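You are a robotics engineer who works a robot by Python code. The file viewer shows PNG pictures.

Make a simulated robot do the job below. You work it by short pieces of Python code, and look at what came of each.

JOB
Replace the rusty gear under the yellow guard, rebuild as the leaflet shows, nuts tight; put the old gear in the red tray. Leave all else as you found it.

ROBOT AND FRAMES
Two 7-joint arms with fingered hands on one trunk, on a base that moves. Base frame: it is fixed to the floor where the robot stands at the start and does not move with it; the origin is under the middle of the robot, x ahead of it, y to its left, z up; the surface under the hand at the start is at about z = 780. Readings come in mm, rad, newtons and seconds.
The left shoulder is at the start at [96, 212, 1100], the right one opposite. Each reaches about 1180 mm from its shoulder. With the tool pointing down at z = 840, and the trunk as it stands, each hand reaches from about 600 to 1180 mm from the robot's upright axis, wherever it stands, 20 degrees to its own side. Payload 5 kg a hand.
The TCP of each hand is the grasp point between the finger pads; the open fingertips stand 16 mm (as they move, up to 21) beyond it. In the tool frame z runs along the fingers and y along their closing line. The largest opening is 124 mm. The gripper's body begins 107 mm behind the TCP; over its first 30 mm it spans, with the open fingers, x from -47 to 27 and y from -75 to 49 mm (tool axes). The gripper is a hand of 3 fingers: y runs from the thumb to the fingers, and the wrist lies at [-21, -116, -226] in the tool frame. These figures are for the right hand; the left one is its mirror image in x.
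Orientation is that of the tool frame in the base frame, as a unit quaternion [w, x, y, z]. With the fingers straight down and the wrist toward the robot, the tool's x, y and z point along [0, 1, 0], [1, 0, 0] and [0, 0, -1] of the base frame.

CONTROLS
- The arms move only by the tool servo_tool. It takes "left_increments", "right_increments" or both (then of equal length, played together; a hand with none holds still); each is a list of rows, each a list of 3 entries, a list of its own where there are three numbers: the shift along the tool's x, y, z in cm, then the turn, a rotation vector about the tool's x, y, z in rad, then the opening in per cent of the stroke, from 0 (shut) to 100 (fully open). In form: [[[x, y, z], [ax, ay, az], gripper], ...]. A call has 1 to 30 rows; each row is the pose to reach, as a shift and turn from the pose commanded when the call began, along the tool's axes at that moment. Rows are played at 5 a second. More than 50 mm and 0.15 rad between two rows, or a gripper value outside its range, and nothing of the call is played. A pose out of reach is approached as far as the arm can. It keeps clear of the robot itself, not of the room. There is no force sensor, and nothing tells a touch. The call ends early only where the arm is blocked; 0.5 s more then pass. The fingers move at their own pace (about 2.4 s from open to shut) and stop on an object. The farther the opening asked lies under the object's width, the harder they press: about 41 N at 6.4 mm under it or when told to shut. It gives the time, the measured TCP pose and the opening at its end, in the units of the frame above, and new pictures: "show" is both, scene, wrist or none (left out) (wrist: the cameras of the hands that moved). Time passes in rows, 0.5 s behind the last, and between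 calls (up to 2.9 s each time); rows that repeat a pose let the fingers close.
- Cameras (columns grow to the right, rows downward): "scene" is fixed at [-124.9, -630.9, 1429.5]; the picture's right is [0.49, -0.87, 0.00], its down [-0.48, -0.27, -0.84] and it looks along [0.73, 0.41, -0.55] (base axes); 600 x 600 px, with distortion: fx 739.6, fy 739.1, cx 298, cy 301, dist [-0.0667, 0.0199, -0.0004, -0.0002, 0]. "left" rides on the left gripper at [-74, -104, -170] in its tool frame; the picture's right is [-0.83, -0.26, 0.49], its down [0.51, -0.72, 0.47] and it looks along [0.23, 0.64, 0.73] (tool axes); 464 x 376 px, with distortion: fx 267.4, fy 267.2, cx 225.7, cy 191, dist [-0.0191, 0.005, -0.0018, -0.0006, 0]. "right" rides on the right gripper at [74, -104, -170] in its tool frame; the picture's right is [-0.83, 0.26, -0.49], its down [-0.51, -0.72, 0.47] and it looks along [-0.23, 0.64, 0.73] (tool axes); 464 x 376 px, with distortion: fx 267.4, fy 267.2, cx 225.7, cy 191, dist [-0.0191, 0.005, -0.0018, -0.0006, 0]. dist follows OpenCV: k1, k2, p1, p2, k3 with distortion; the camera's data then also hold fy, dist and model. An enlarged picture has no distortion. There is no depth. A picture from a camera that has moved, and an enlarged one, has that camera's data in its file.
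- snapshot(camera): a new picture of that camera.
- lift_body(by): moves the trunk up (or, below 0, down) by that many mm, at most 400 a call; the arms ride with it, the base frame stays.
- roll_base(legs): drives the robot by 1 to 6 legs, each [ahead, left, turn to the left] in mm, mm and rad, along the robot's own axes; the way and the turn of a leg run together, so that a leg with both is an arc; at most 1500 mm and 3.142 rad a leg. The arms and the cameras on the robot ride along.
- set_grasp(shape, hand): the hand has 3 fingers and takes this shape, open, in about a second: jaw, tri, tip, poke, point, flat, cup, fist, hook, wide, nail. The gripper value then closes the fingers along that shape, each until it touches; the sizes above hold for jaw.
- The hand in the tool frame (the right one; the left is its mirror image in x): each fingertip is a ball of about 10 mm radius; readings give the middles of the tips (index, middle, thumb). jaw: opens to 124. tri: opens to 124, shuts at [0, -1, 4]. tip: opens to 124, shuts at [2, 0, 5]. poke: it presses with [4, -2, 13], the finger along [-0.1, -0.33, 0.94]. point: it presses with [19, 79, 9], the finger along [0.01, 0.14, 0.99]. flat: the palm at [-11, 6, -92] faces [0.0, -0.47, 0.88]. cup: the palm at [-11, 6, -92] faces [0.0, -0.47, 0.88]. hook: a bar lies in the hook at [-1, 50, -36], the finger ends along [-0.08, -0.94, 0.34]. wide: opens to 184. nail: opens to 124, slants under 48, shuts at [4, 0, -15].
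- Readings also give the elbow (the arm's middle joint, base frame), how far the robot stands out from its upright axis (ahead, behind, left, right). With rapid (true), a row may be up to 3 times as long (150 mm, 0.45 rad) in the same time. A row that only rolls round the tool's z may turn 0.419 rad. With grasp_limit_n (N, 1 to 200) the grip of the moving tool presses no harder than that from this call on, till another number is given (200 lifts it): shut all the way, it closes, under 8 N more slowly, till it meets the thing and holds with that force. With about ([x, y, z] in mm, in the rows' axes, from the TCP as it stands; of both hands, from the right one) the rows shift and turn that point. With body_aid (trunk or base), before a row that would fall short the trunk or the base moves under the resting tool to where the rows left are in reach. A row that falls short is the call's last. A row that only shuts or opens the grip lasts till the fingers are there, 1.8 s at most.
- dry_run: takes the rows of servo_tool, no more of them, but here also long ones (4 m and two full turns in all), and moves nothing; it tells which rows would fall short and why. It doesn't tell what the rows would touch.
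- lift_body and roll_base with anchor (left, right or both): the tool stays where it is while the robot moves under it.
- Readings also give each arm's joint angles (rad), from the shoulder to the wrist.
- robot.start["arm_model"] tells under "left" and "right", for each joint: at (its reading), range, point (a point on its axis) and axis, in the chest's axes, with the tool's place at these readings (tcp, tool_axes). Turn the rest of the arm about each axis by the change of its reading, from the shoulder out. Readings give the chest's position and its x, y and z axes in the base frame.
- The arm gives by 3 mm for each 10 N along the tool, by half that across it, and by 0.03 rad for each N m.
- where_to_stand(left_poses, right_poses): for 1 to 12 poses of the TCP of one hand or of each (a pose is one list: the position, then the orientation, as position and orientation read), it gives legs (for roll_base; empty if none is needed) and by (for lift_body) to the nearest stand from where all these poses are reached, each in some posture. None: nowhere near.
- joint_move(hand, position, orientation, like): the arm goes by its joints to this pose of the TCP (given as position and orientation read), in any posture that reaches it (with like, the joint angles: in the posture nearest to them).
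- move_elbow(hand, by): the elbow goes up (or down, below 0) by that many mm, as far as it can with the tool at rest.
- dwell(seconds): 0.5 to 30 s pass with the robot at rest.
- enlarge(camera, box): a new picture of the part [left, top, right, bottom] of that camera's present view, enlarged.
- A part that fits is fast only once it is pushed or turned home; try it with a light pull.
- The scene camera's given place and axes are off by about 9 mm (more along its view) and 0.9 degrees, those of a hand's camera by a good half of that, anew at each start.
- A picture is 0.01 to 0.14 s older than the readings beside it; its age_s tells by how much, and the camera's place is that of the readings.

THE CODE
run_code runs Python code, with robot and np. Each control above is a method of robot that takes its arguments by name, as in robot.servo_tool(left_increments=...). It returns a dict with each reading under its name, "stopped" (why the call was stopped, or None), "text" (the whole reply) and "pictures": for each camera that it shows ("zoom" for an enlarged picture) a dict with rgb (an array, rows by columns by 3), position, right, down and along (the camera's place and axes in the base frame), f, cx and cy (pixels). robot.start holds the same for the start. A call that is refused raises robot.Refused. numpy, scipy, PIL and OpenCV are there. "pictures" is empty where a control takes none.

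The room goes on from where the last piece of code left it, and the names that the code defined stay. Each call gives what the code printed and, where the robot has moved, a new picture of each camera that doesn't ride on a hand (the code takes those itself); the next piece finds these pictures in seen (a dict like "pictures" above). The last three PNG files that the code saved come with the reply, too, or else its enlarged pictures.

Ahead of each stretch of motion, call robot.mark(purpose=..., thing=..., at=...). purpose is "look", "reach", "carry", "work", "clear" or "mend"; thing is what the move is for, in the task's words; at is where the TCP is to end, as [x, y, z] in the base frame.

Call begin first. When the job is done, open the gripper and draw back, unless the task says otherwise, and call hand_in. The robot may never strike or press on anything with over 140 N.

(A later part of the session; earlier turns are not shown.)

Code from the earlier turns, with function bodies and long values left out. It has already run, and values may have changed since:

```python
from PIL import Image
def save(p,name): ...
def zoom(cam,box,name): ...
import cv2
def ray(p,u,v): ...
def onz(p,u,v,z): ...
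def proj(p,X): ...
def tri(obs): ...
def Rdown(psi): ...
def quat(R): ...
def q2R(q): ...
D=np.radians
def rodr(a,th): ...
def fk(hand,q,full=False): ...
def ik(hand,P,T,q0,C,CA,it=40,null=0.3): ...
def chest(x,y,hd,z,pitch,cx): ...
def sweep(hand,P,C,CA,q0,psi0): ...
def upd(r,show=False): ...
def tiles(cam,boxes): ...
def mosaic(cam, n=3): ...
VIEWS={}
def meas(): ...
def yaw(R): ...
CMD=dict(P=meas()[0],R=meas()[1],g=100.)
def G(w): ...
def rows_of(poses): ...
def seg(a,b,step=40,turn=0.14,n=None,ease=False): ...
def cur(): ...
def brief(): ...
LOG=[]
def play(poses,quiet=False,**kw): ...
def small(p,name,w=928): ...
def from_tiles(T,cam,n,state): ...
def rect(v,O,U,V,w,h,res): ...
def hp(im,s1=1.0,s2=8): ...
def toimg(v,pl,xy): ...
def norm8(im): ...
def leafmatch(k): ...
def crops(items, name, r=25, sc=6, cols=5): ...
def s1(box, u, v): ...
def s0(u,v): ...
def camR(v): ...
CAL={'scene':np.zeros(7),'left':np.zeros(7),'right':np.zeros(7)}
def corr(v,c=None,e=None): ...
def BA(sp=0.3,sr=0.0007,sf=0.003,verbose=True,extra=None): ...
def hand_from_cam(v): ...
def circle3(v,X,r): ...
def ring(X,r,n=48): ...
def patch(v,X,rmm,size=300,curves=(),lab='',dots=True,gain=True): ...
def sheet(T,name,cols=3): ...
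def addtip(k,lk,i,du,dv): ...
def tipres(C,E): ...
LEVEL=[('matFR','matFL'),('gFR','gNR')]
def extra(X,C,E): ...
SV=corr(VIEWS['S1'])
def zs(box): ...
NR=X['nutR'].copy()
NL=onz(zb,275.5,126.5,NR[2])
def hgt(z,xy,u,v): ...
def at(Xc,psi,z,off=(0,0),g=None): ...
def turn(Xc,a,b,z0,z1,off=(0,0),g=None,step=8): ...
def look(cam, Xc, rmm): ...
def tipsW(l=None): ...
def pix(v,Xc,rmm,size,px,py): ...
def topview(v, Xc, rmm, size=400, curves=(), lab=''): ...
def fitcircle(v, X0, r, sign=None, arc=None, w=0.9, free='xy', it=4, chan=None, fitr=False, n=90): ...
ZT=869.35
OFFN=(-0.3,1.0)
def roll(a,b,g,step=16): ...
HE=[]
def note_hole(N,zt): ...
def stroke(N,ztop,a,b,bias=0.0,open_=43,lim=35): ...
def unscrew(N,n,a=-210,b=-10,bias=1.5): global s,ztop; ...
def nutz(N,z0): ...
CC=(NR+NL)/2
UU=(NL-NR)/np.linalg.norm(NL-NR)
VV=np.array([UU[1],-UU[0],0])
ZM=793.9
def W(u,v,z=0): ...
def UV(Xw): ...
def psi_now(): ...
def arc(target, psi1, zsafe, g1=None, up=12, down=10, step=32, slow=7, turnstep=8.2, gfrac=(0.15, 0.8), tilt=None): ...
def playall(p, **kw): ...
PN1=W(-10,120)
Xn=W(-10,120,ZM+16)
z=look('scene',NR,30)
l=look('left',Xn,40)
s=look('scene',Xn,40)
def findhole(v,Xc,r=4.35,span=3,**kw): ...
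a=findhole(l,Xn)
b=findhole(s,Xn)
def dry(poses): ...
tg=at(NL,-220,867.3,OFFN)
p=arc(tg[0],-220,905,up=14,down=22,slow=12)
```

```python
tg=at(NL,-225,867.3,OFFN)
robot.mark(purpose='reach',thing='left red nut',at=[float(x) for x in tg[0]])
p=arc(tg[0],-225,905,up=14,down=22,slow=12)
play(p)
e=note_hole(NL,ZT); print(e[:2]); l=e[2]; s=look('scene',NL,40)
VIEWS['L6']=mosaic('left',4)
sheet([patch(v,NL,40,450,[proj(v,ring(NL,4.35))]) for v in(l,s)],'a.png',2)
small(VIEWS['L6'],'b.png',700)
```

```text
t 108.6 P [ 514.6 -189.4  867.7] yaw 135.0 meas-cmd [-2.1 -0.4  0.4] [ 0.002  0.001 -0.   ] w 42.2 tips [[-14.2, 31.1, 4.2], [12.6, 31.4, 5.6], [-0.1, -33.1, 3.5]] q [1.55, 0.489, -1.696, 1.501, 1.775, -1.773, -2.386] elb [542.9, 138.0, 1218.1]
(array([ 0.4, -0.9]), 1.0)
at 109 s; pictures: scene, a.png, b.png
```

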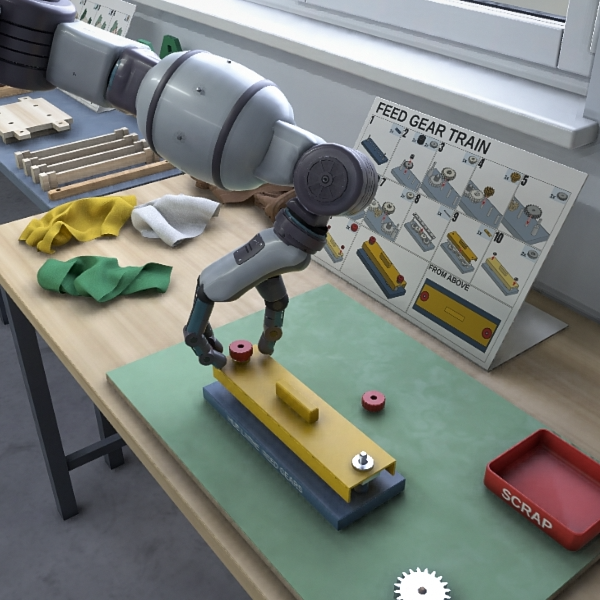

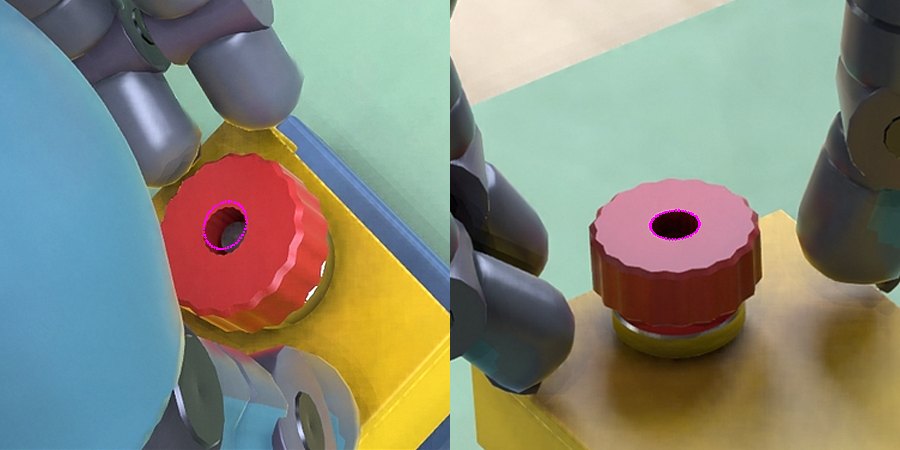

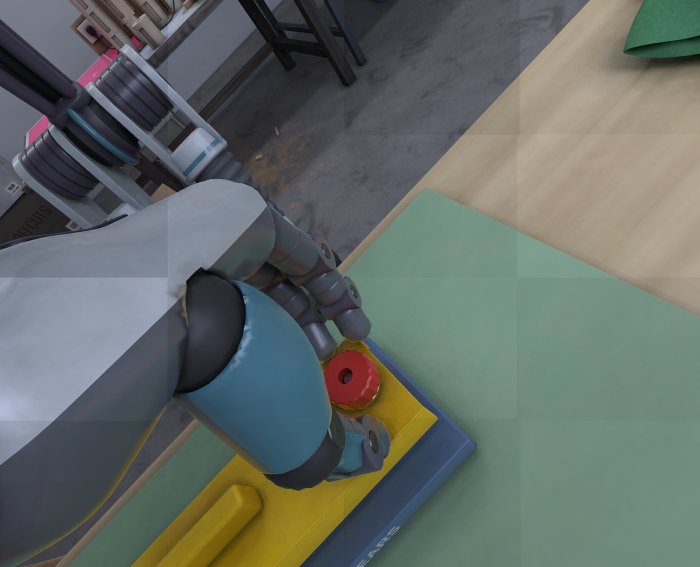

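```python
robot.mark(purpose='work',thing='left red nut: unscrew',at=[float(x) for x in CMD['P']])
play([at(NL,-225,867.3,OFFN,0)]*2+turn(NL,-225,-25,867.3,868,OFFN,0,step=8.4),grasp_limit_n=35)
ztop=ZT+0.7
z,q,s=nutz(NL,ztop); print(z-ZT,q); e=note_hole(NL,ztop); print(e[:2]); l=e[2]
sheet([patch(v,NL,40,450,[proj(v,ring([NL[0],NL[1],ztop],4.35))]) for v in(l,s)],'a.png',2)
```

```text
t 115.3 P [ 514.7 -187.2  867.7] yaw -24.7 meas-cmd [-0.7  0.2 -0.3] [ 0.    -0.004 -0.004] w 16.9 tips [[-12.6, 18.3, 5.4], [12.4, 18.0, 5.1], [-0.9, -20.4, 2.8]] q [1.129, 0.812, -1.365, 2.128, 0.374, -1.408, 1.396] elb [474.7, 320.9, 1121.2]
0.813017208575161 0.6333333333333333
(array([-3.4,  0. ]), 0.72)
at 115 s; pictures: scene, a.png
```

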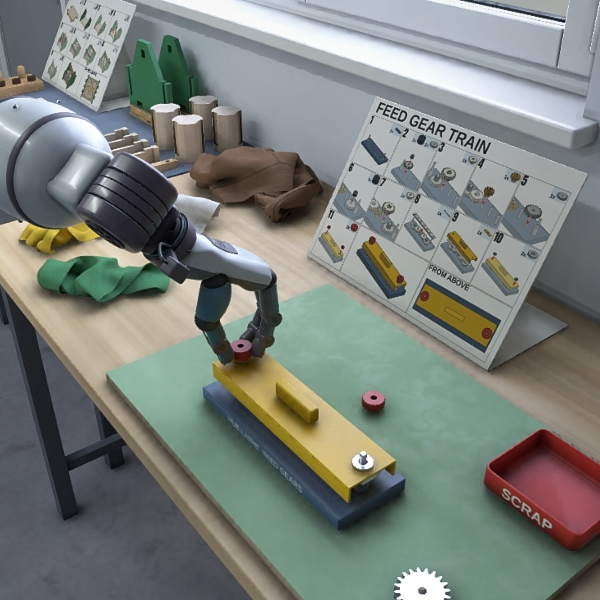

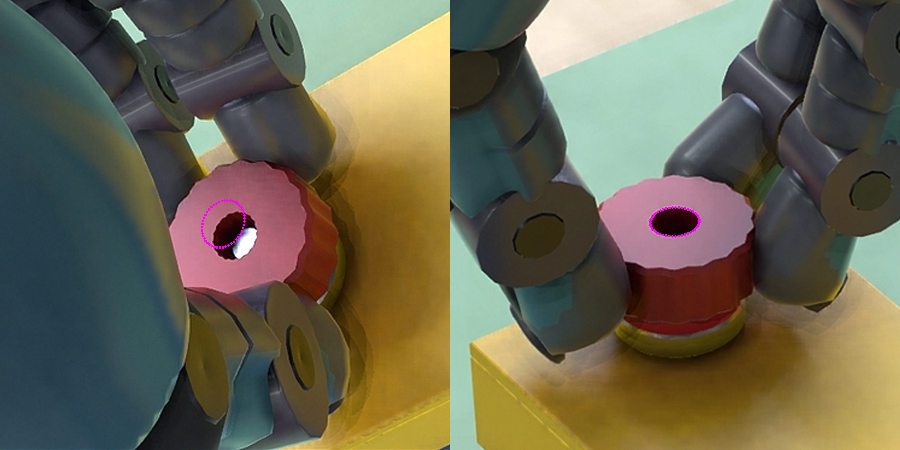

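```python
unscrew(NL,8,a=-225,b=-25,bias=1.5); brief()
```

```text
start (array([-0.3,  0.2]), 1.0) t 126.4 rise 1.52 0.67 (array([-1.1,  0. ]), 0.77) [514.5, -188.0, 868.7] 17.9
 start (array([ 1.9, -0.6]), 1.0) t 137.4 rise 2.42 0.37 (array([-2.5, -0.5]), 0.83) [514.4, -185.7, 870.7] 19.2
 start (array([1.1, 0. ]), 1.0) t 148.5 rise 2.94 0.5 (array([-3.4, -0.6]), 0.94) [514.0, -189.7, 871.4] 17.2
 start (array([0.8, 0.1]), 1.0) t 159.5 rise 3.71 0.6 (array([-2.2, -0.8]), 1.0) [514.7, -189.4, 872.0] 17.1
 start (array([ 0.5, -1.3]), 1.0) t 170.8 rise 4.45 0.43 (array([-2.2, -0.7]), 1.0) [514.3, -189.0, 872.4] 18.4
 start (array([ 2.3, -0.4]), 0.99) t 181.9 rise 5.14 0.37 (array([-1.8,  0.2]), 0.99) [513.7, -187.5, 873.0] 17.4
 start (array([-0.8, -0.4]), 1.0) t 193.3 rise 5.73 0.85 (array([-2.2, -0.5]), 0.99) [515.3, -187.1, 873.4] 18.0
 start (array([ 1.6, -1.7]), 0.99) t 204.5 rise 8.2 0.28 (array([-2.5,  0.2]), 0.94) [515.1, -187.5, 875.9] 18.5
t 204.5 P [ 515.1 -187.5  875.9] yaw -25.1 meas-cmd [-0.3 -0.1  0.6] [-0.003 -0.002  0.001] w 18.5 tips [[-11.8, 18.5, 4.2], [13.2, 18.4, 4.2], [-0.3, -21.1, 2.7]] q [1.433, 0.82, -1.705, 2.136, 0.442, -1.33, 1.592] elb [516.1, 302.9, 1202.7]
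at 204 s; pictures: scene, a.png
```

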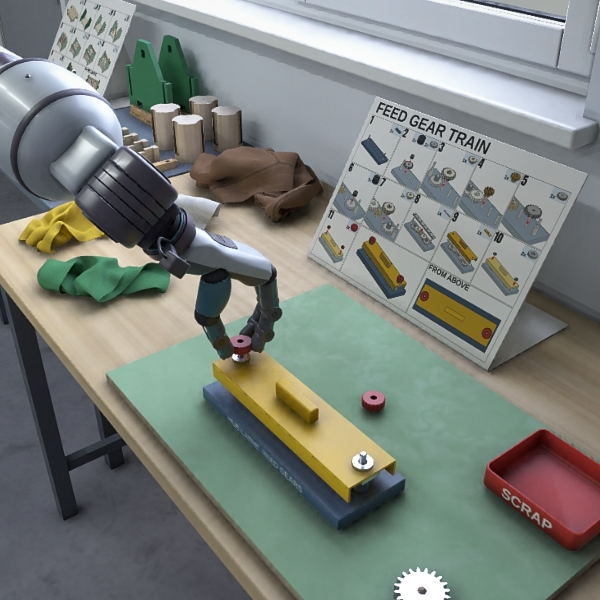

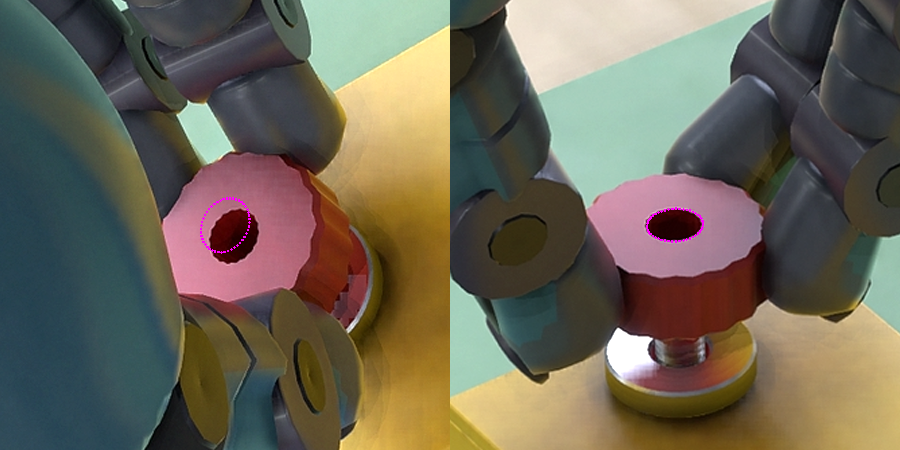

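```python
HE.pop()
PN2=W(170,121)
tg=at(PN2,-40,810,OFFN)
robot.mark(purpose='carry',thing='left red nut, to the mat',at=[float(x) for x in tg[0]])
r=play(arc(tg[0],-40,897,up=12,down=10,slow=5))
robot.mark(purpose='clear',thing='left red nut',at=[float(x) for x in CMD['P']+[0,0,40]])
play([(CMD['P'].copy(),CMD['R'],G(43))],quiet=True)
Xn=W(170,121,ZM+16)
l=look('left',Xn,40); s=look('scene',Xn,40)
a=findhole(l,Xn); b=findhole(s,Xn); print(a,b,Xn, tri([(l,*proj(l,a[0])[0]),(s,*proj(s,b[0])[0])])); NUT2=b[0]
HE.append((l['raw'],('nut2',s['raw'],*proj(s,b[0])[0]),*proj(l,a[0])[0]))
sheet([patch(v,Xn,35,450,[proj(v,ring(c[0],4.35)),proj(v,ring(c[0]-[0,0,16],10.5))]) for v,c in((l,a),(s,b))],'a.png',2)
T=[]
for N in(NR,NL):
    z=look('scene',N,30); T.append(patch(z,N-[0,0,12],22,500,[proj(z,ring([N[0],N[1],853.4],12)),proj(z,ring([N[0],N[1],865.7],3))]))
sheet(T,'b.png',2)
```

```text
t 207.3 P [ 645.7 -189.2  809.4] yaw -40.0 meas-cmd [-1.2  0.3 -0.6] [-0.002  0.004  0.001] w 18.5 tips [[-11.7, 18.2, 4.6], [13.2, 18.4, 4.2], [2.1, -20.4, 2.6]] q [1.435, 0.831, -1.721, 1.766, 0.569, -0.84, 1.166] elb [516.5, 305.8, 1203.4]
(array([ 644.39662276, -188.82662285,  809.9       ]), 0.9888888888888889) (array([ 646.32637423, -188.81711721,  809.9       ]), 0.9444444444444444) [ 647.51041143 -190.37637911  809.9       ] (array([ 644.69142443, -189.14583178,  810.49410731]), [0.6710038959773124, 0.6710038959770565])
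at 209 s; pictures: scene, a.png, b.png
```

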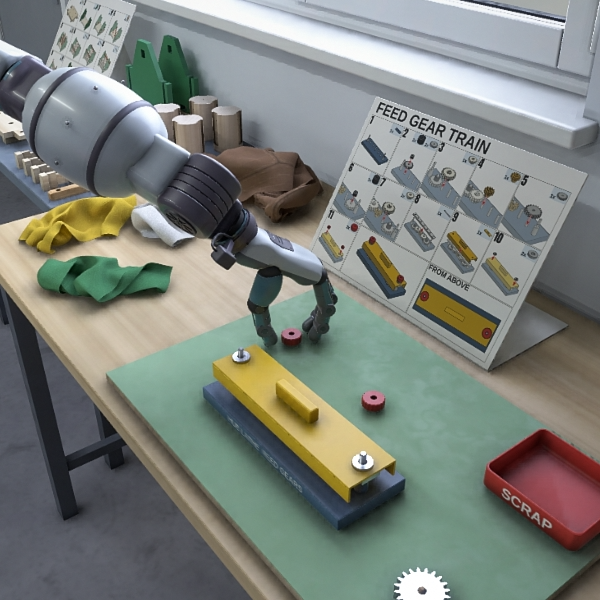

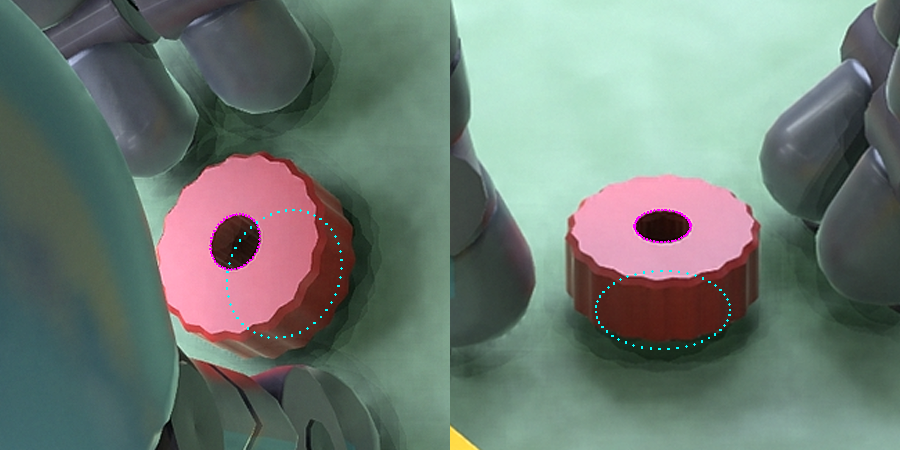

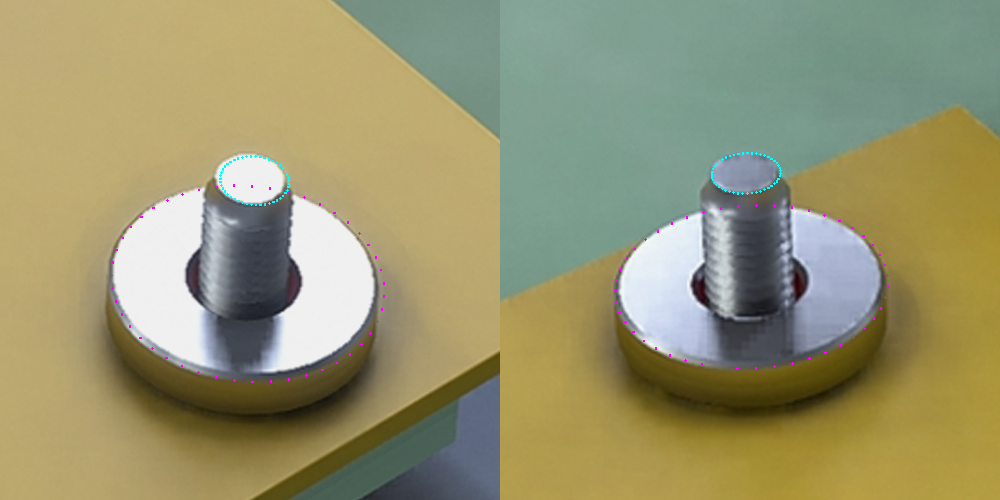

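```python
uvNL=proj(SV,NL)[0]
def heres(X,C):
    sv=corr(VIEWS['S1'],C['scene']); nr=X['nutR']; nl=onz(sv,*uvNL,nr[2]); out=[]
    for raw,Xc,u,w in HE:
        if isinstance(Xc,tuple): Y=onz(corr(Xc[1],C['scene']),Xc[2],Xc[3],(X['matFR'][2]+X['matFL'][2])/2+16)
        else: Y=(nr if np.linalg.norm(Xc-NR)<50 else nl)+[0,0,Xc[2]-ZT]
        v=corr(raw,C['left']); L=(Y-v['position'])@v['along']; out.append((proj(v,Y)[0]-[u,w])*L/v['f'])
    return np.array(out)
def extra(X,C,E):
    return np.r_[tipres(C,E).ravel()/0.8,[(X[a][2]-X[b][2])/0.3 for a,b in LEVEL],heres(X,C).ravel()/0.8]
C,E,X=BA(sp=0.6,sr=0.0012,extra=extra); print(tipres(C,E).round(1).tolist())
h=heres(X,C); print(h.std(0),h.mean(0))
print([(round(yaw(hand_from_cam(e[0])[1])),*x.round(1).tolist()) for e,x in zip(HE,h)])
S7=mosaic('scene',6)
def shift(a,b,u,v,r=40):
    u,v=int(u),int(v); A=hp(a['rgb'][v-r:v+r,u-r:u+r],1,10); B=hp(b['rgb'][v-r-12:v+r+12,u-r-12:u+r+12],1,10)
    c=cv2.matchTemplate(B,A,cv2.TM_CCOEFF_NORMED); _,mx,_,(px,py)=cv2.minMaxLoc(c)
    if px in(0,24) or py in(0,24): return None
    return (round(px-12+0.5*(c[py,px-1]-c[py,px+1])/(c[py,px-1]-2*mx+c[py,px+1]),2),round(py-12+0.5*(c[py-1,px]-c[py+1,px])/(c[py-1,px]-2*mx+c[py+1,px]),2),round(mx,2))
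for n,Xw in dict(baseNR=[368.5,-403.7,800],baseFR=[458.2,-444.2,803],baseNL=[480.2,-149.1,803],gNR=[382,-407.2,848],gNL=[491.7,-159.6,848],peg=[328.5,-513.5,815]).items():
    print(n,shift(VIEWS['S1'],S7,*proj(SV,Xw)[0],r=30))
```

```text
cost 50.3
scene [-3.07 -2.54  5.65] [0.0126 0.0091 0.003  0.0007] sd [1.14 1.1  2.19] [0.0012 0.0012 0.0009 0.0023]
left [-5.36 -4.47 -7.94] [ 0.0049 -0.0153 -0.01   -0.0021] sd [0.38 0.34 0.81] [0.0012 0.0013 0.001  0.002 ]
right [ 1.76  0.58 -3.32] [ 0.0018 -0.0018 -0.0016 -0.0013] sd [0.87 0.94 1.52] [0.0018 0.0019 0.0014 0.0028]
L0 99 rms 0.09 [ 0.14  0.16 -0.94] [-0.0003  0.      0.0006]
L1 141 rms 0.09 [-0.4   0.33 -0.27] [0.0003 0.0007 0.0004]
L2 81 rms 0.08 [-0.57 -0.31  0.1 ] [ 0.0002  0.     -0.0004]
L3 31 rms 0.18 [ 0.62 -0.31 -0.2 ] [-0.0009 -0.      0.0006]
L4 4 rms 0.16 [-0.42 -0.07 -0.44] [ 0.0003  0.0004 -0.0005]
L5 2 rms 0.37 [ 0.2  -0.95  0.27] [-0.0007  0.0003  0.0004]
R0 35 rms 0.08 [ 0.06 -0.12 -0.08] [-0.     -0.     -0.0005]
R1 165 rms 0.09 [-0.09  0.09  0.13] [0.     0.     0.0006]
S1 203 rms 0.16
gFR [ 444.1 -435.4  847. ] {'S1': [0.8, -0.2], 'L3': [0.2, 0.5], 'L4': [0.1, -0.3]}
gNR [ 381.9 -408.2  846.9] {'S1': [0.6, 0.3], 'L3': [-0.0, 0.3], 'L4': [0.0, 0.3], 'L5': [-0.3, -0.4]}
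nutR [ 419.7 -406.5  868.2] {'S1': [-0.3, -0.4], 'L3': [0.2, -0.3], 'L4': [0.2, -0.1], 'L5': [0.2, 0.5]}
peg [ 328.3 -514.9  813.7] {'S1': [-0.1, 0.0], 'L3': [-0.1, -0.0], 'L4': [-0.0, -0.0]}
matFR [ 581.8 -707.8  792.2] {'L2': [0.3, 0.2], 'L3': [-0.6, 0.3], 'R1': [0.0, 0.4]}
matFL [ 823.  -159.1  792.3] {'S1': [0.8, -0.0], 'L0': [0.2, -0.0], 'L1': [-0.4, 0.4]}
[[-0.7, -0.4], [-0.3, 0.0], [-1.1, 1.3], [0.9, 0.8], [0.1, -0.3], [1.1, 1.2], [1.2, 0.4], [0.1, -2.0], [-0.3, -1.5], [0.7, 0.1], [-0.5, -1.0], [-0.0, 0.0]]
[0.52179755 0.61160424] [-0.08796201 -0.14147982]
[(-10, -0.2, 0.7), (150, 0.4, -0.4), (-10, -0.5, 0.7), (150, 0.4, 0.6), (-10, -0.6, 0.4), (150, -0.2, -1.0), (-9, -0.0, -0.2), (150, 0.1, 0.4), (-10, 0.2, 0.1), (150, -0.3, -0.8), (-70, -0.4, -1.0), (135, 0.5, -0.3), (-25, -0.5, -1.3), (135, 0.5, 0.9), (-25, 0.9, 0.1), (135, -0.8, -0.5), (-25, -0.3, -0.3), (135, -0.5, 0.3), (-25, -0.8, -0.8), (135, -0.3, 0.5), (-25, -0.3, 0.1), (135, 0.5, -0.7), (-25, -0.2, 0.0), (135, -1.2, -0.4), (-25, 0.5, -0.4), (135, 1.1, 0.5), (-25, -0.1, -0.1), (135, -0.2, -1.5), (-40, -0.4, 0.1)]
baseNR (np.float32(-2.42), np.float32(-2.02), 0.87)
baseFR (np.float32(-2.17), np.float32(-2.93), 0.96)
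baseNL (np.float32(-1.09), np.float32(-1.78), 0.96)
gNR (np.float32(-2.08), np.float32(-2.6), 0.98)
gNL (np.float32(-0.82), np.float32(-1.47), 0.96)
peg (np.float32(-2.47), np.float32(-1.88), 0.9)
at 209 s; pictures: 554_zoom.png, 555_zoom.png, 556_zoom.png
```

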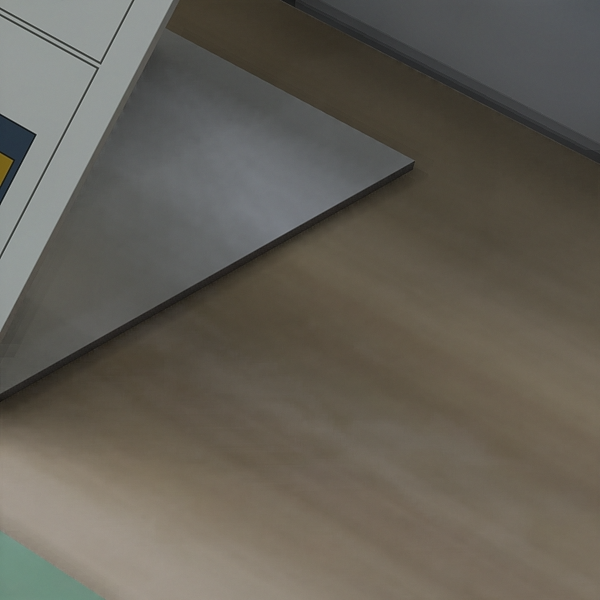

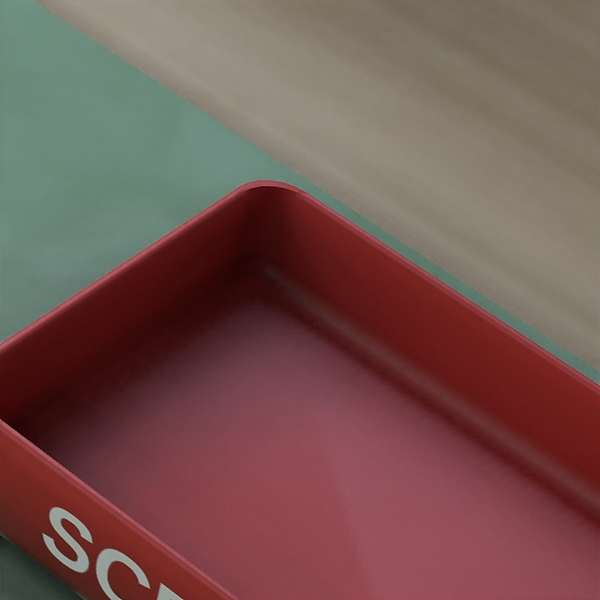

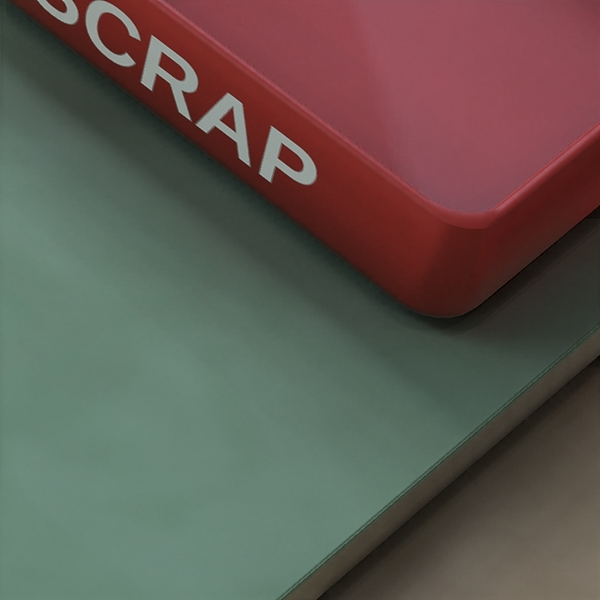

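```python
CAL.update(C); ZM=792.3; ZG=847.1; ZT=868.2; ZW=ZG+5; ZS=ZT-3.7
HE_old=HE; 
def stud(N):
    z=look('scene',[N[0],N[1],ZS],30); c,r,q=fitcircle(z,[N[0],N[1],ZS],3.0,-1,w=1.0); 
    c2,r2,q2=fitcircle(z,[N[0],N[1],ZW],11.6,None,w=1.0,fitr=True); print(c.round(2),q,c2.round(2),r2,q2); return c,z
SV=corr(VIEWS['S1']); NR=X['nutR'].copy(); NL=onz(SV,*uvNL,ZT); print(NR,NL)
T=[]
for N in(NR,NL):
    c,z=stud(N); T.append(patch(z,c-[0,0,8],22,450,[proj(z,ring([c[0],c[1],ZW],12)),proj(z,ring(c,3))]))
sheet(T,'b.png',2)
CC=(NR+NL)/2; UU=(NL-NR)/np.linalg.norm(NL-NR); VV=np.array([UU[1],-UU[0],0]); PSIV=np.degrees(np.arctan2(VV[1],VV[0])); print(PSIV,np.linalg.norm(NL-NR))
robot.mark(purpose='reach',thing='left washer',at=[float(NL[0]),float(NL[1]),850.])
tg=at(NL,PSIV,897,(0,0))
play(arc(tg[0],PSIV,897,up=24,down=0,slow=12),quiet=True)
upd(robot.set_grasp(shape='nail',hand='left')); CMD['g']=100.; brief()
play(seg((CMD['P'],CMD['R'],G(36)),at(NL,PSIV,880,(-2,0),G(36)),n=9))
l=look('left',[NL[0],NL[1],865],45); s=look('scene',[NL[0],NL[1],865],50)
sheet([patch(v,[NL[0],NL[1],868],45,500,[circle3(v,t,10) for t in tipsW(l)]) for v in(l,s)],'a.png',2)
```

```text
[ 419.67800298 -406.52119156  868.15705761] [ 515.53602411 -188.34138935  868.2       ]
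[ 419.64 -405.96  864.5 ] 0.9777777777777777 [ 420.04 -405.84  852.1 ] 11.519736534747436 0.8222222222222222
[ 515.69 -187.92  864.5 ] 0.6333333333333333 [ 515.5  -188.06  852.1 ] 11.948574834032279 0.4666666666666667
-23.718444987079685 238.3090181976953
t 211.8 P [ 515.  -187.7  897.2] yaw -23.7 meas-cmd [-0.5  0.6  0.2] [-0.001  0.002 -0.001] w 119.6 tips [[-0.7, 66.7, 3.9], [12.6, -4.7, -53.5], [0.3, -72.3, 1.7]] q [1.45, 0.822, -1.677, 2.161, 0.482, -1.379, 1.592] elb [519.4, 301.2, 1209.4]
t 214.2 P [ 515.2 -186.9  880.8] yaw -23.7 meas-cmd [-1.1 -0.4  0.8] [-0.001  0.002 -0.001] w 35.7 tips [[-4.0, 25.7, -14.6], [13.5, -4.3, -57.4], [-3.5, -28.7, -17.3]] q [1.433, 0.817, -1.696, 2.14, 0.454, -1.356, 1.604] elb [517.6, 296.9, 1205.2]
at 214 s; pictures: scene, b.png, a.png
```

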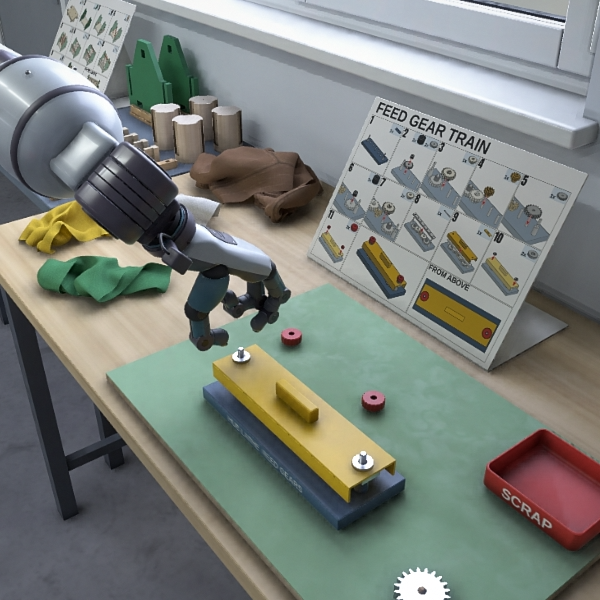

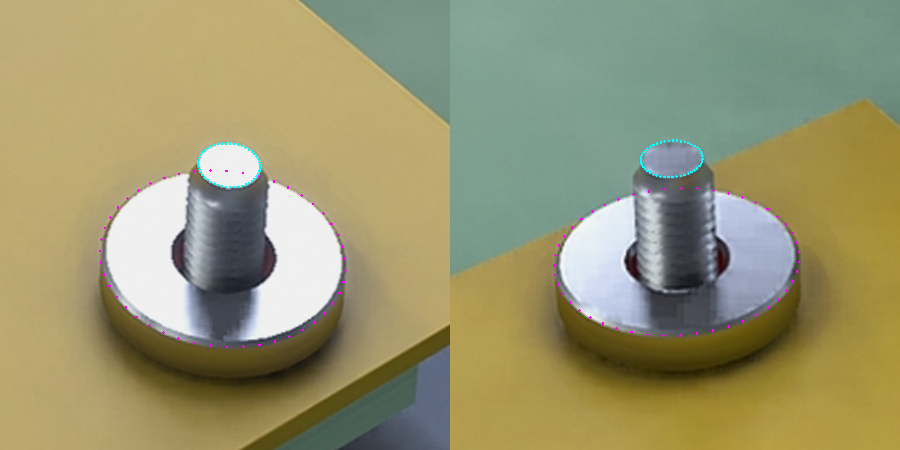

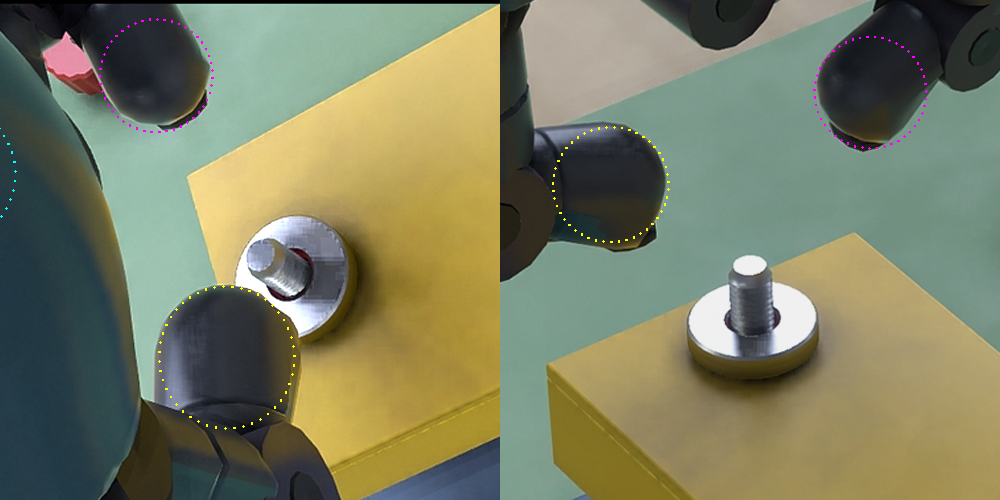

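```python
OFFW=(-3.8,-1.2)
SL=np.array([515.6,-188.1,ZS]); SR=np.array([419.7,-406.2,ZS])
play(seg(cur(),at(SL,PSIV,846.5,OFFW),step=12))
Xw=np.array([SL[0],SL[1],ZW])
l=look('left',Xw,45); s=look('scene',Xw,50)
print([t.round(1) for t in tipsW(l)])
sheet([patch(v,Xw,40,560,[circle3(v,t,10) for t in tipsW(l)[::2]]+[proj(v,ring(Xw,12))]) for v in(l,s)],'a.png',2)
```

```text
t 215.2 P [ 515.8 -182.8  845.6] yaw -23.7 meas-cmd [-2.4  2.3 -0.9] [-0.001  0.004 -0.001] w 37.7 tips [[-3.5, 27.7, -15.1], [13.5, -4.3, -57.4], [-3.5, -28.7, -17.3]] q [1.398, 0.81, -1.723, 2.1, 0.403, -1.316, 1.62] elb [512.4, 300.7, 1192.3]
[array([ 540.9, -197.2,  861.7]), array([ 518.5, -168.9,  904. ]), array([ 489.3, -174.5,  864. ])]
at 215 s; pictures: scene, a.png
```

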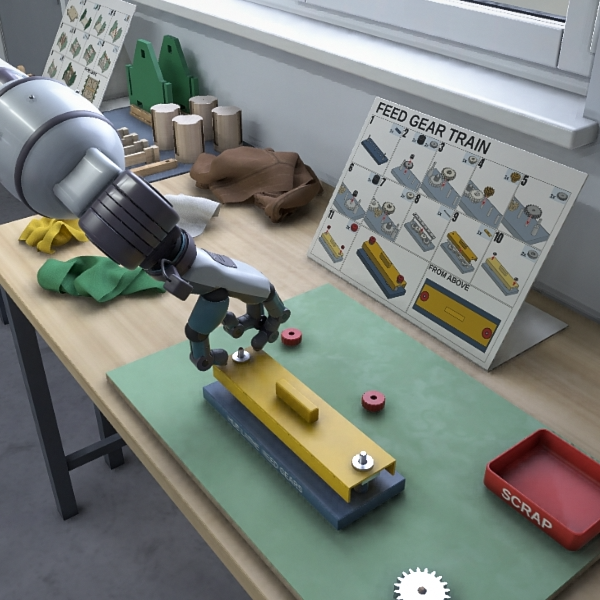

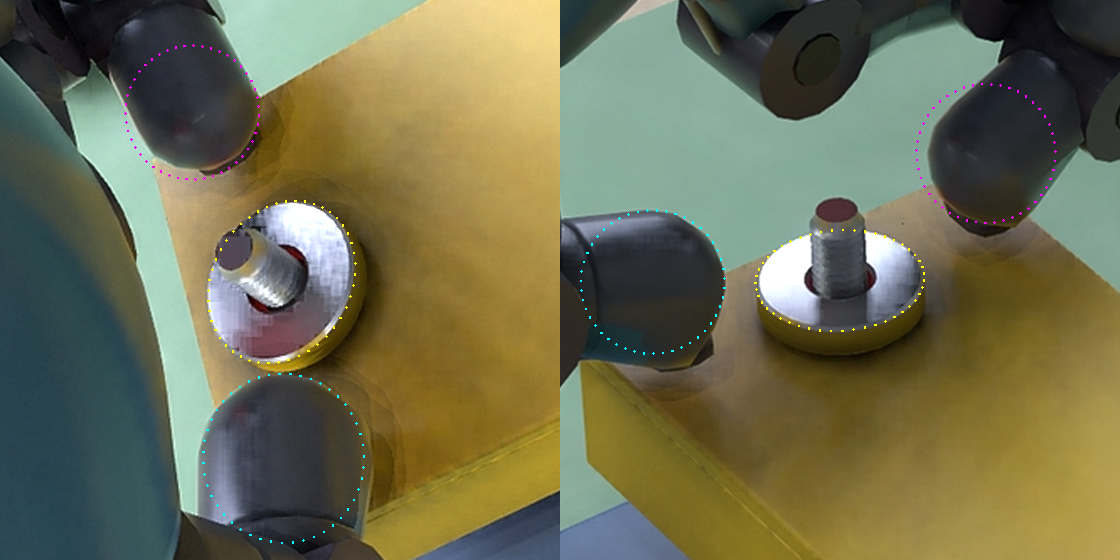

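```python
Pc,Rc=hand_from_cam(l['raw']); want=at(SL,PSIV,0,OFFW)[0]; d=want-Pc; d[2]=0; print(d)
P=CMD['P']+d; P[2]=840.5
p=seg(cur(),(P,CMD['R'],CMD['g']),n=2)+[(P,CMD['R'],0)]*3
play(p,grasp_limit_n=5)
l=look('left',Xw,45); s=look('scene',Xw,50)
print([t.round(1) for t in tipsW(l)])
sheet([patch(v,Xw,40,560,[circle3(v,t,10) for t in tipsW(l)[::2]]+[proj(v,ring(Xw,12))]) for v in(l,s)],'a.png',2)
```

```text
[ 1.268543   -2.26343612  0.        ]
t 216.9 P [ 517.4 -186.8  843.4] yaw -23.7 meas-cmd [-2.1  0.6  2.9] [-0.004 -0.001 -0.001] w 19.3 tips [[-5.1, 17.1, -15.0], [13.5, -4.3, -57.4], [-2.5, -22.2, -15.3]] q [1.391, 0.803, -1.721, 2.086, 0.396, -1.309, 1.621] elb [514.3, 297.5, 1187.1]
[array([ 532.7, -199.3,  858. ]), array([ 520.4, -173.6,  900.2]), array([ 497.7, -181.1,  858.1])]
at 217 s; pictures: scene, a.png
```

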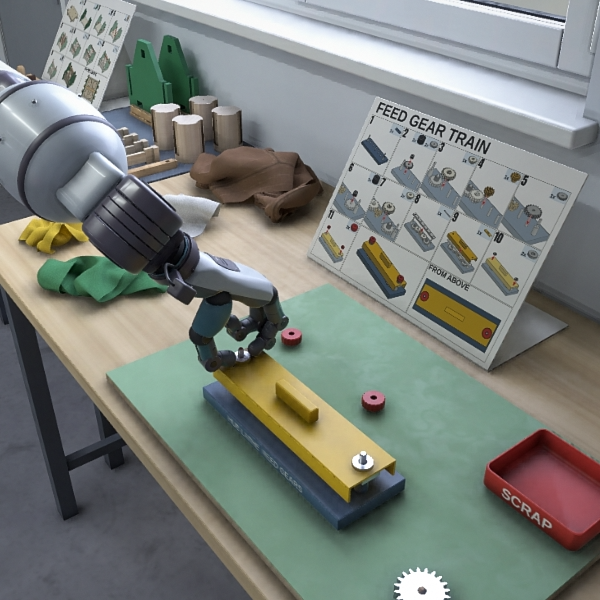

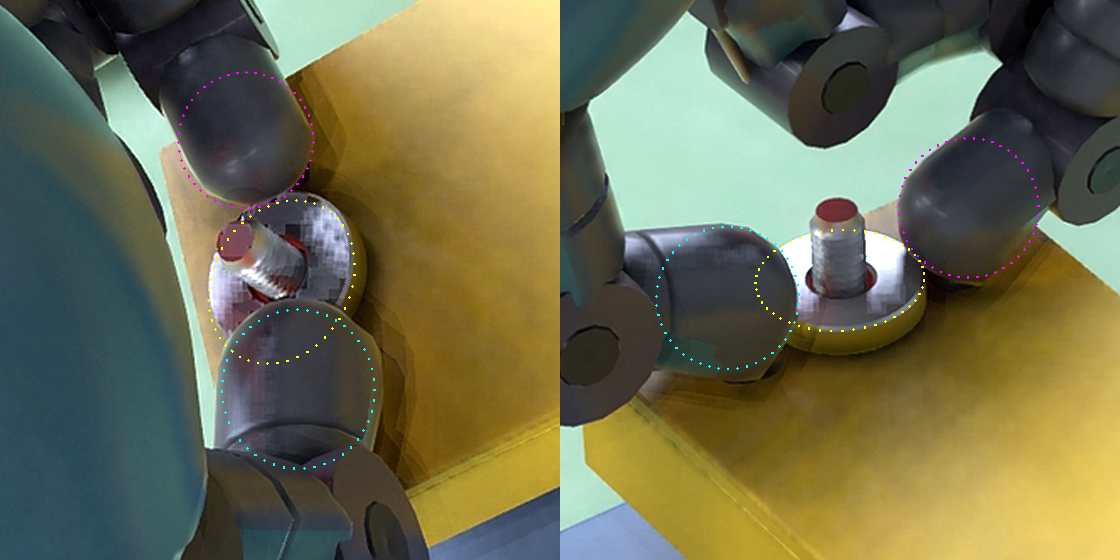

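```python
robot.mark(purpose='carry',thing='left washer, to the mat',at=[float(x) for x in W(205,20,788)])
P=CMD['P'].copy(); P[2]=851
play(seg(cur(),(P,CMD['R'],0),step=4))
l=look('left',Xw,45); s=look('scene',Xw,50)
sheet([patch(v,Xw,40,500,[proj(v,ring(Xw+[0,0,7.5],12))]) for v in(l,s)],'a.png',2)
```

```text
t 218.0 P [ 518.5 -187.   850.5] yaw -23.7 meas-cmd [-1.   0.4 -0.5] [ 0.     0.    -0.001] w 16.3 tips [[-4.7, 16.0, -15.4], [12.5, -4.3, -66.3], [-2.5, -22.2, -15.3]] q [1.398, 0.806, -1.71, 2.098, 0.41, -1.321, 1.613] elb [514.2, 298.2, 1191.8]
at 218 s; pictures: scene, a.png
```

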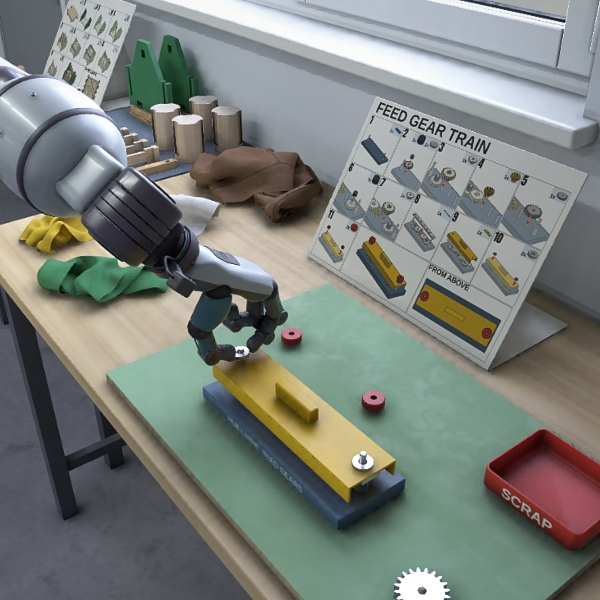

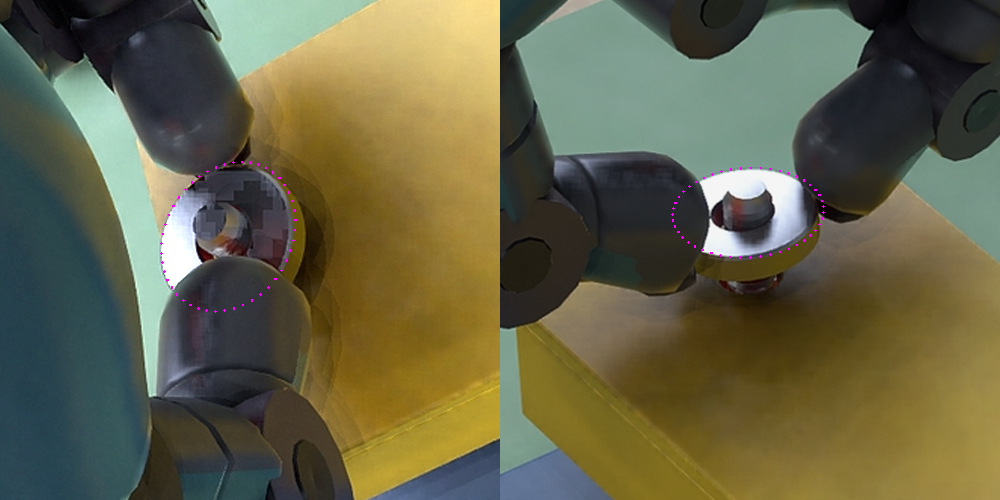

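```python
PW2=W(205,20)
tg=at(PW2,PSIV,789.3,OFFW)
play(arc(tg[0],PSIV,872,up=14,down=12,slow=6,step=24))
Xw=W(205,20,ZM+5)
l=look('left',Xw,45); s=look('scene',Xw,50)
sheet([patch(v,Xw,40,450,[proj(v,ring(Xw,12))]) for v in(l,s)],'a.png',2)
```

```text
t 220.9 P [ 568.9 -113.4  788.5] yaw -23.7 meas-cmd [-2.1  1.4 -0.8] [ 0.002  0.001 -0.001] w 16.4 tips [[-4.7, 16.0, -15.4], [12.9, -3.6, -64.4], [-2.5, -22.2, -15.3]] q [1.339, 0.93, -1.749, 2.0, 0.335, -1.105, 1.576] elb [492.2, 355.9, 1190.5]
at 221 s; pictures: scene, a.png
```

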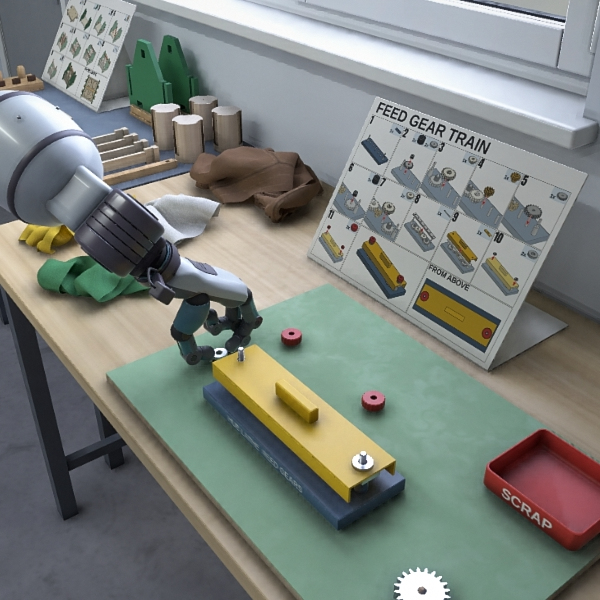

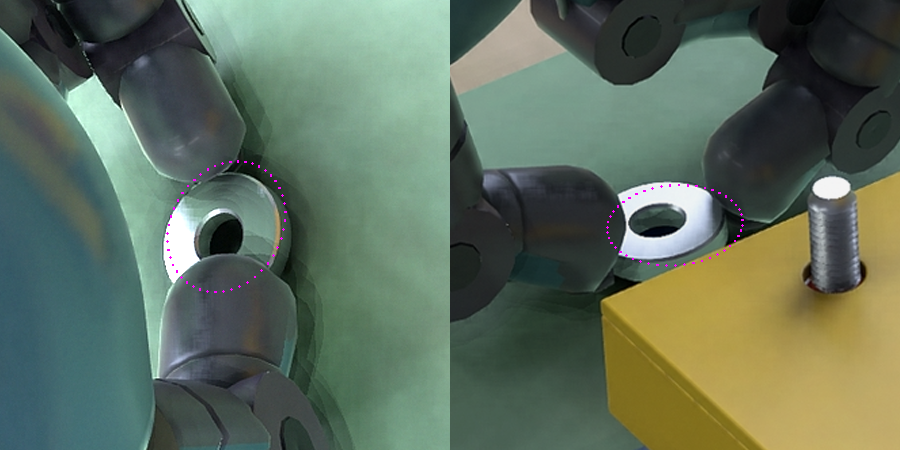

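```python
robot.mark(purpose='clear',thing='left washer',at=[float(x) for x in CMD['P']+[0,0,20]])
play([(CMD['P'].copy(),CMD['R'],G(36))],quiet=True)
e=np.array([np.array(st['left_position'])-c[0] for c,st in LOG]); print(e.mean(0).round(2),e.std(0).round(2))
BIAS=np.array([1.2,0,0])
tg=at(SR,PSIV,847.5,OFFW)
robot.mark(purpose='reach',thing='right washer',at=[float(x) for x in tg[0]])
play(arc(tg[0]+BIAS,PSIV,885,up=14,down=16,slow=9,step=36))
Xw=np.array([SR[0],SR[1],ZW])
l=look('left',Xw,45); s=look('scene',Xw,50)
def intool(l,Xw):
    P,R=hand_from_cam(l['raw']); return R.T@(np.array(Xw)-P)
c=findhole(l,[SR[0],SR[1],ZS],3.0,sign=None); print(c,intool(l,c[0]).round(2))
sheet([patch(v,Xw,40,500,[circle3(v,t,10) for t in tipsW(l)[::2]]+[proj(v,ring(Xw,12)),proj(v,ring(c[0],3))]) for v in(l,s)],'a.png',2)
```

```text
[-0.97 -0.09 -0.58] [0.8  0.91 1.  ]
t 226.3 P [ 423.  -402.3  846.9] yaw -23.7 meas-cmd [-0.5  0.9 -0.6] [ 0.001  0.003 -0.001] w 35.9 tips [[-3.9, 26.8, -15.0], [13.1, -4.7, -56.9], [-2.7, -28.7, -16.1]] q [1.398, 0.302, -1.689, 1.81, 0.463, -1.513, 1.709] elb [498.8, 60.9, 1144.5]
(array([ 420.22063189, -406.69069574,  864.5       ]), 0.8666666666666667) [ -3.8   -2.68 -18.89]
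at 226 s; pictures: scene, a.png
```

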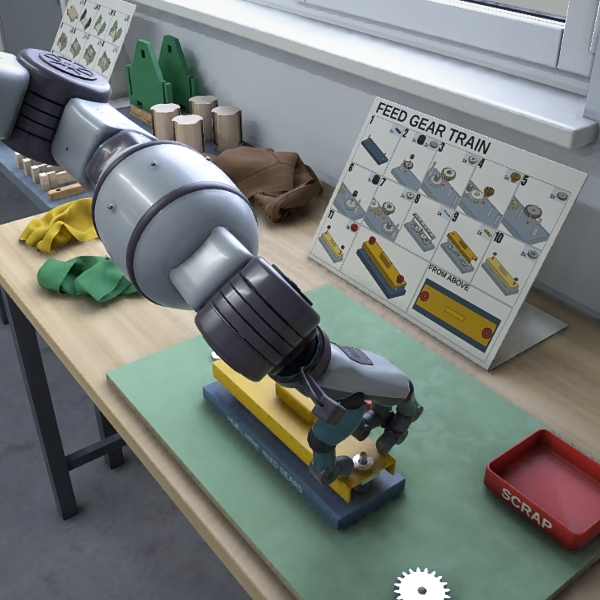

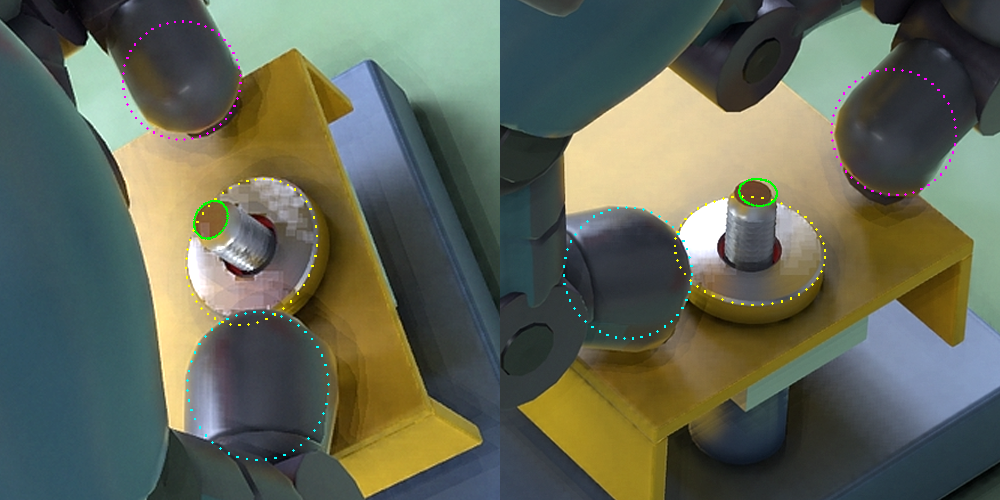

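```python
P=CMD['P'].copy(); P[2]=840.5
play(seg(cur(),(P,CMD['R'],CMD['g']),n=2)+[(P,CMD['R'],0)]*4,grasp_limit_n=5)
PW1=W(-190,50); tg=at(PW1,PSIV,789.3,OFFW)
robot.mark(purpose='carry',thing='right washer, to the mat',at=[float(x) for x in tg[0]])
P=CMD['P'].copy(); P[2]=862
play(seg(cur(),(P,CMD['R'],0),step=4.5))
l=look('left',Xw,45); s=look('scene',Xw,50)
sheet([patch(v,Xw+[0,0,12],40,450,[proj(v,ring(Xw+[0,0,18.5],12))]) for v in(l,s)],'a.png',2)
```

```text
t 228.1 P [ 423.1 -403.4  841.4] yaw -23.6 meas-cmd [-0.4 -0.2  0.9] [-0.004 -0.001 -0.003] w 20.1 tips [[-4.9, 16.9, -14.8], [13.1, -4.7, -56.9], [-2.1, -22.2, -17.0]] q [1.391, 0.302, -1.691, 1.806, 0.452, -1.508, 1.71] elb [496.9, 61.5, 1141.3]
t 229.6 P [ 421.3 -403.2  861.9] yaw -23.7 meas-cmd [-2.2  0.  -0.1] [-0.001  0.002 -0.001] w 14.4 tips [[-4.3, 16.1, -14.1], [12.5, -4.0, -68.4], [-2.7, -22.0, -16.3]] q [1.412, 0.305, -1.677, 1.831, 0.48, -1.531, 1.705] elb [503.7, 63.0, 1154.5]
at 230 s; pictures: scene, a.png
```

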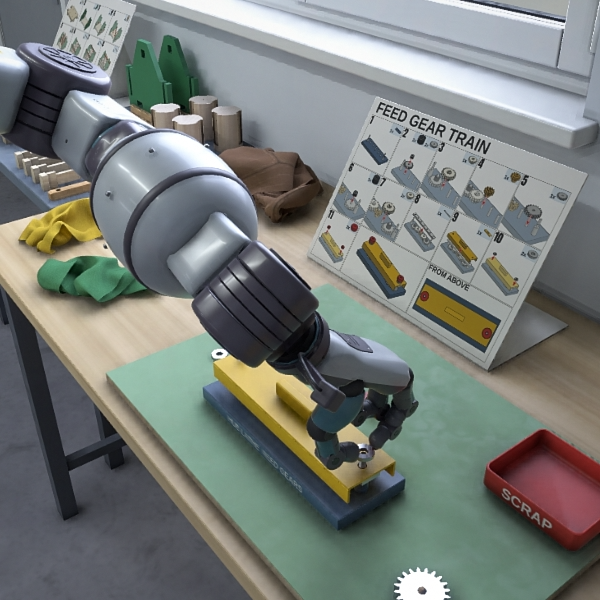

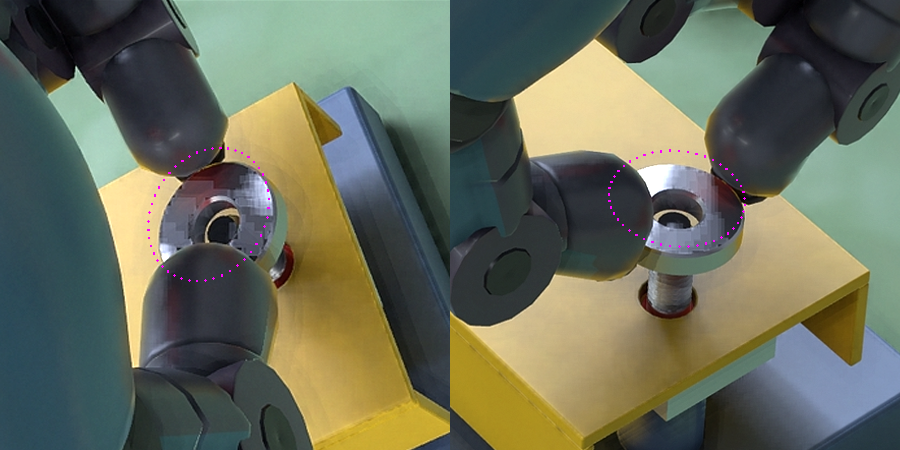

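```python
tg=at(PW1,PSIV,791,OFFW)
play(arc(tg[0]+BIAS,PSIV,876,up=10,down=12,slow=5,step=22))
Xw=W(-190,50,ZM+5)
l=look('left',Xw,45); s=look('scene',Xw,50)
sheet([patch(v,Xw,40,450,[proj(v,ring(Xw,12))]) for v in(l,s)],'a.png',2)
```

```text
t 232.5 P [ 439.9 -490.4  789.8] yaw -23.7 meas-cmd [-0.9 -1.9 -1.2] [ 0.001  0.003 -0.001] w 14.0 tips [[-6.3, 16.2, -14.0], [13.1, -2.4, -69.0], [-2.7, -22.0, -16.3]] q [1.353, 0.129, -1.691, 1.487, 0.447, -1.377, 1.653] elb [464.7, -11.7, 1121.7]
at 233 s; pictures: scene, a.png
```

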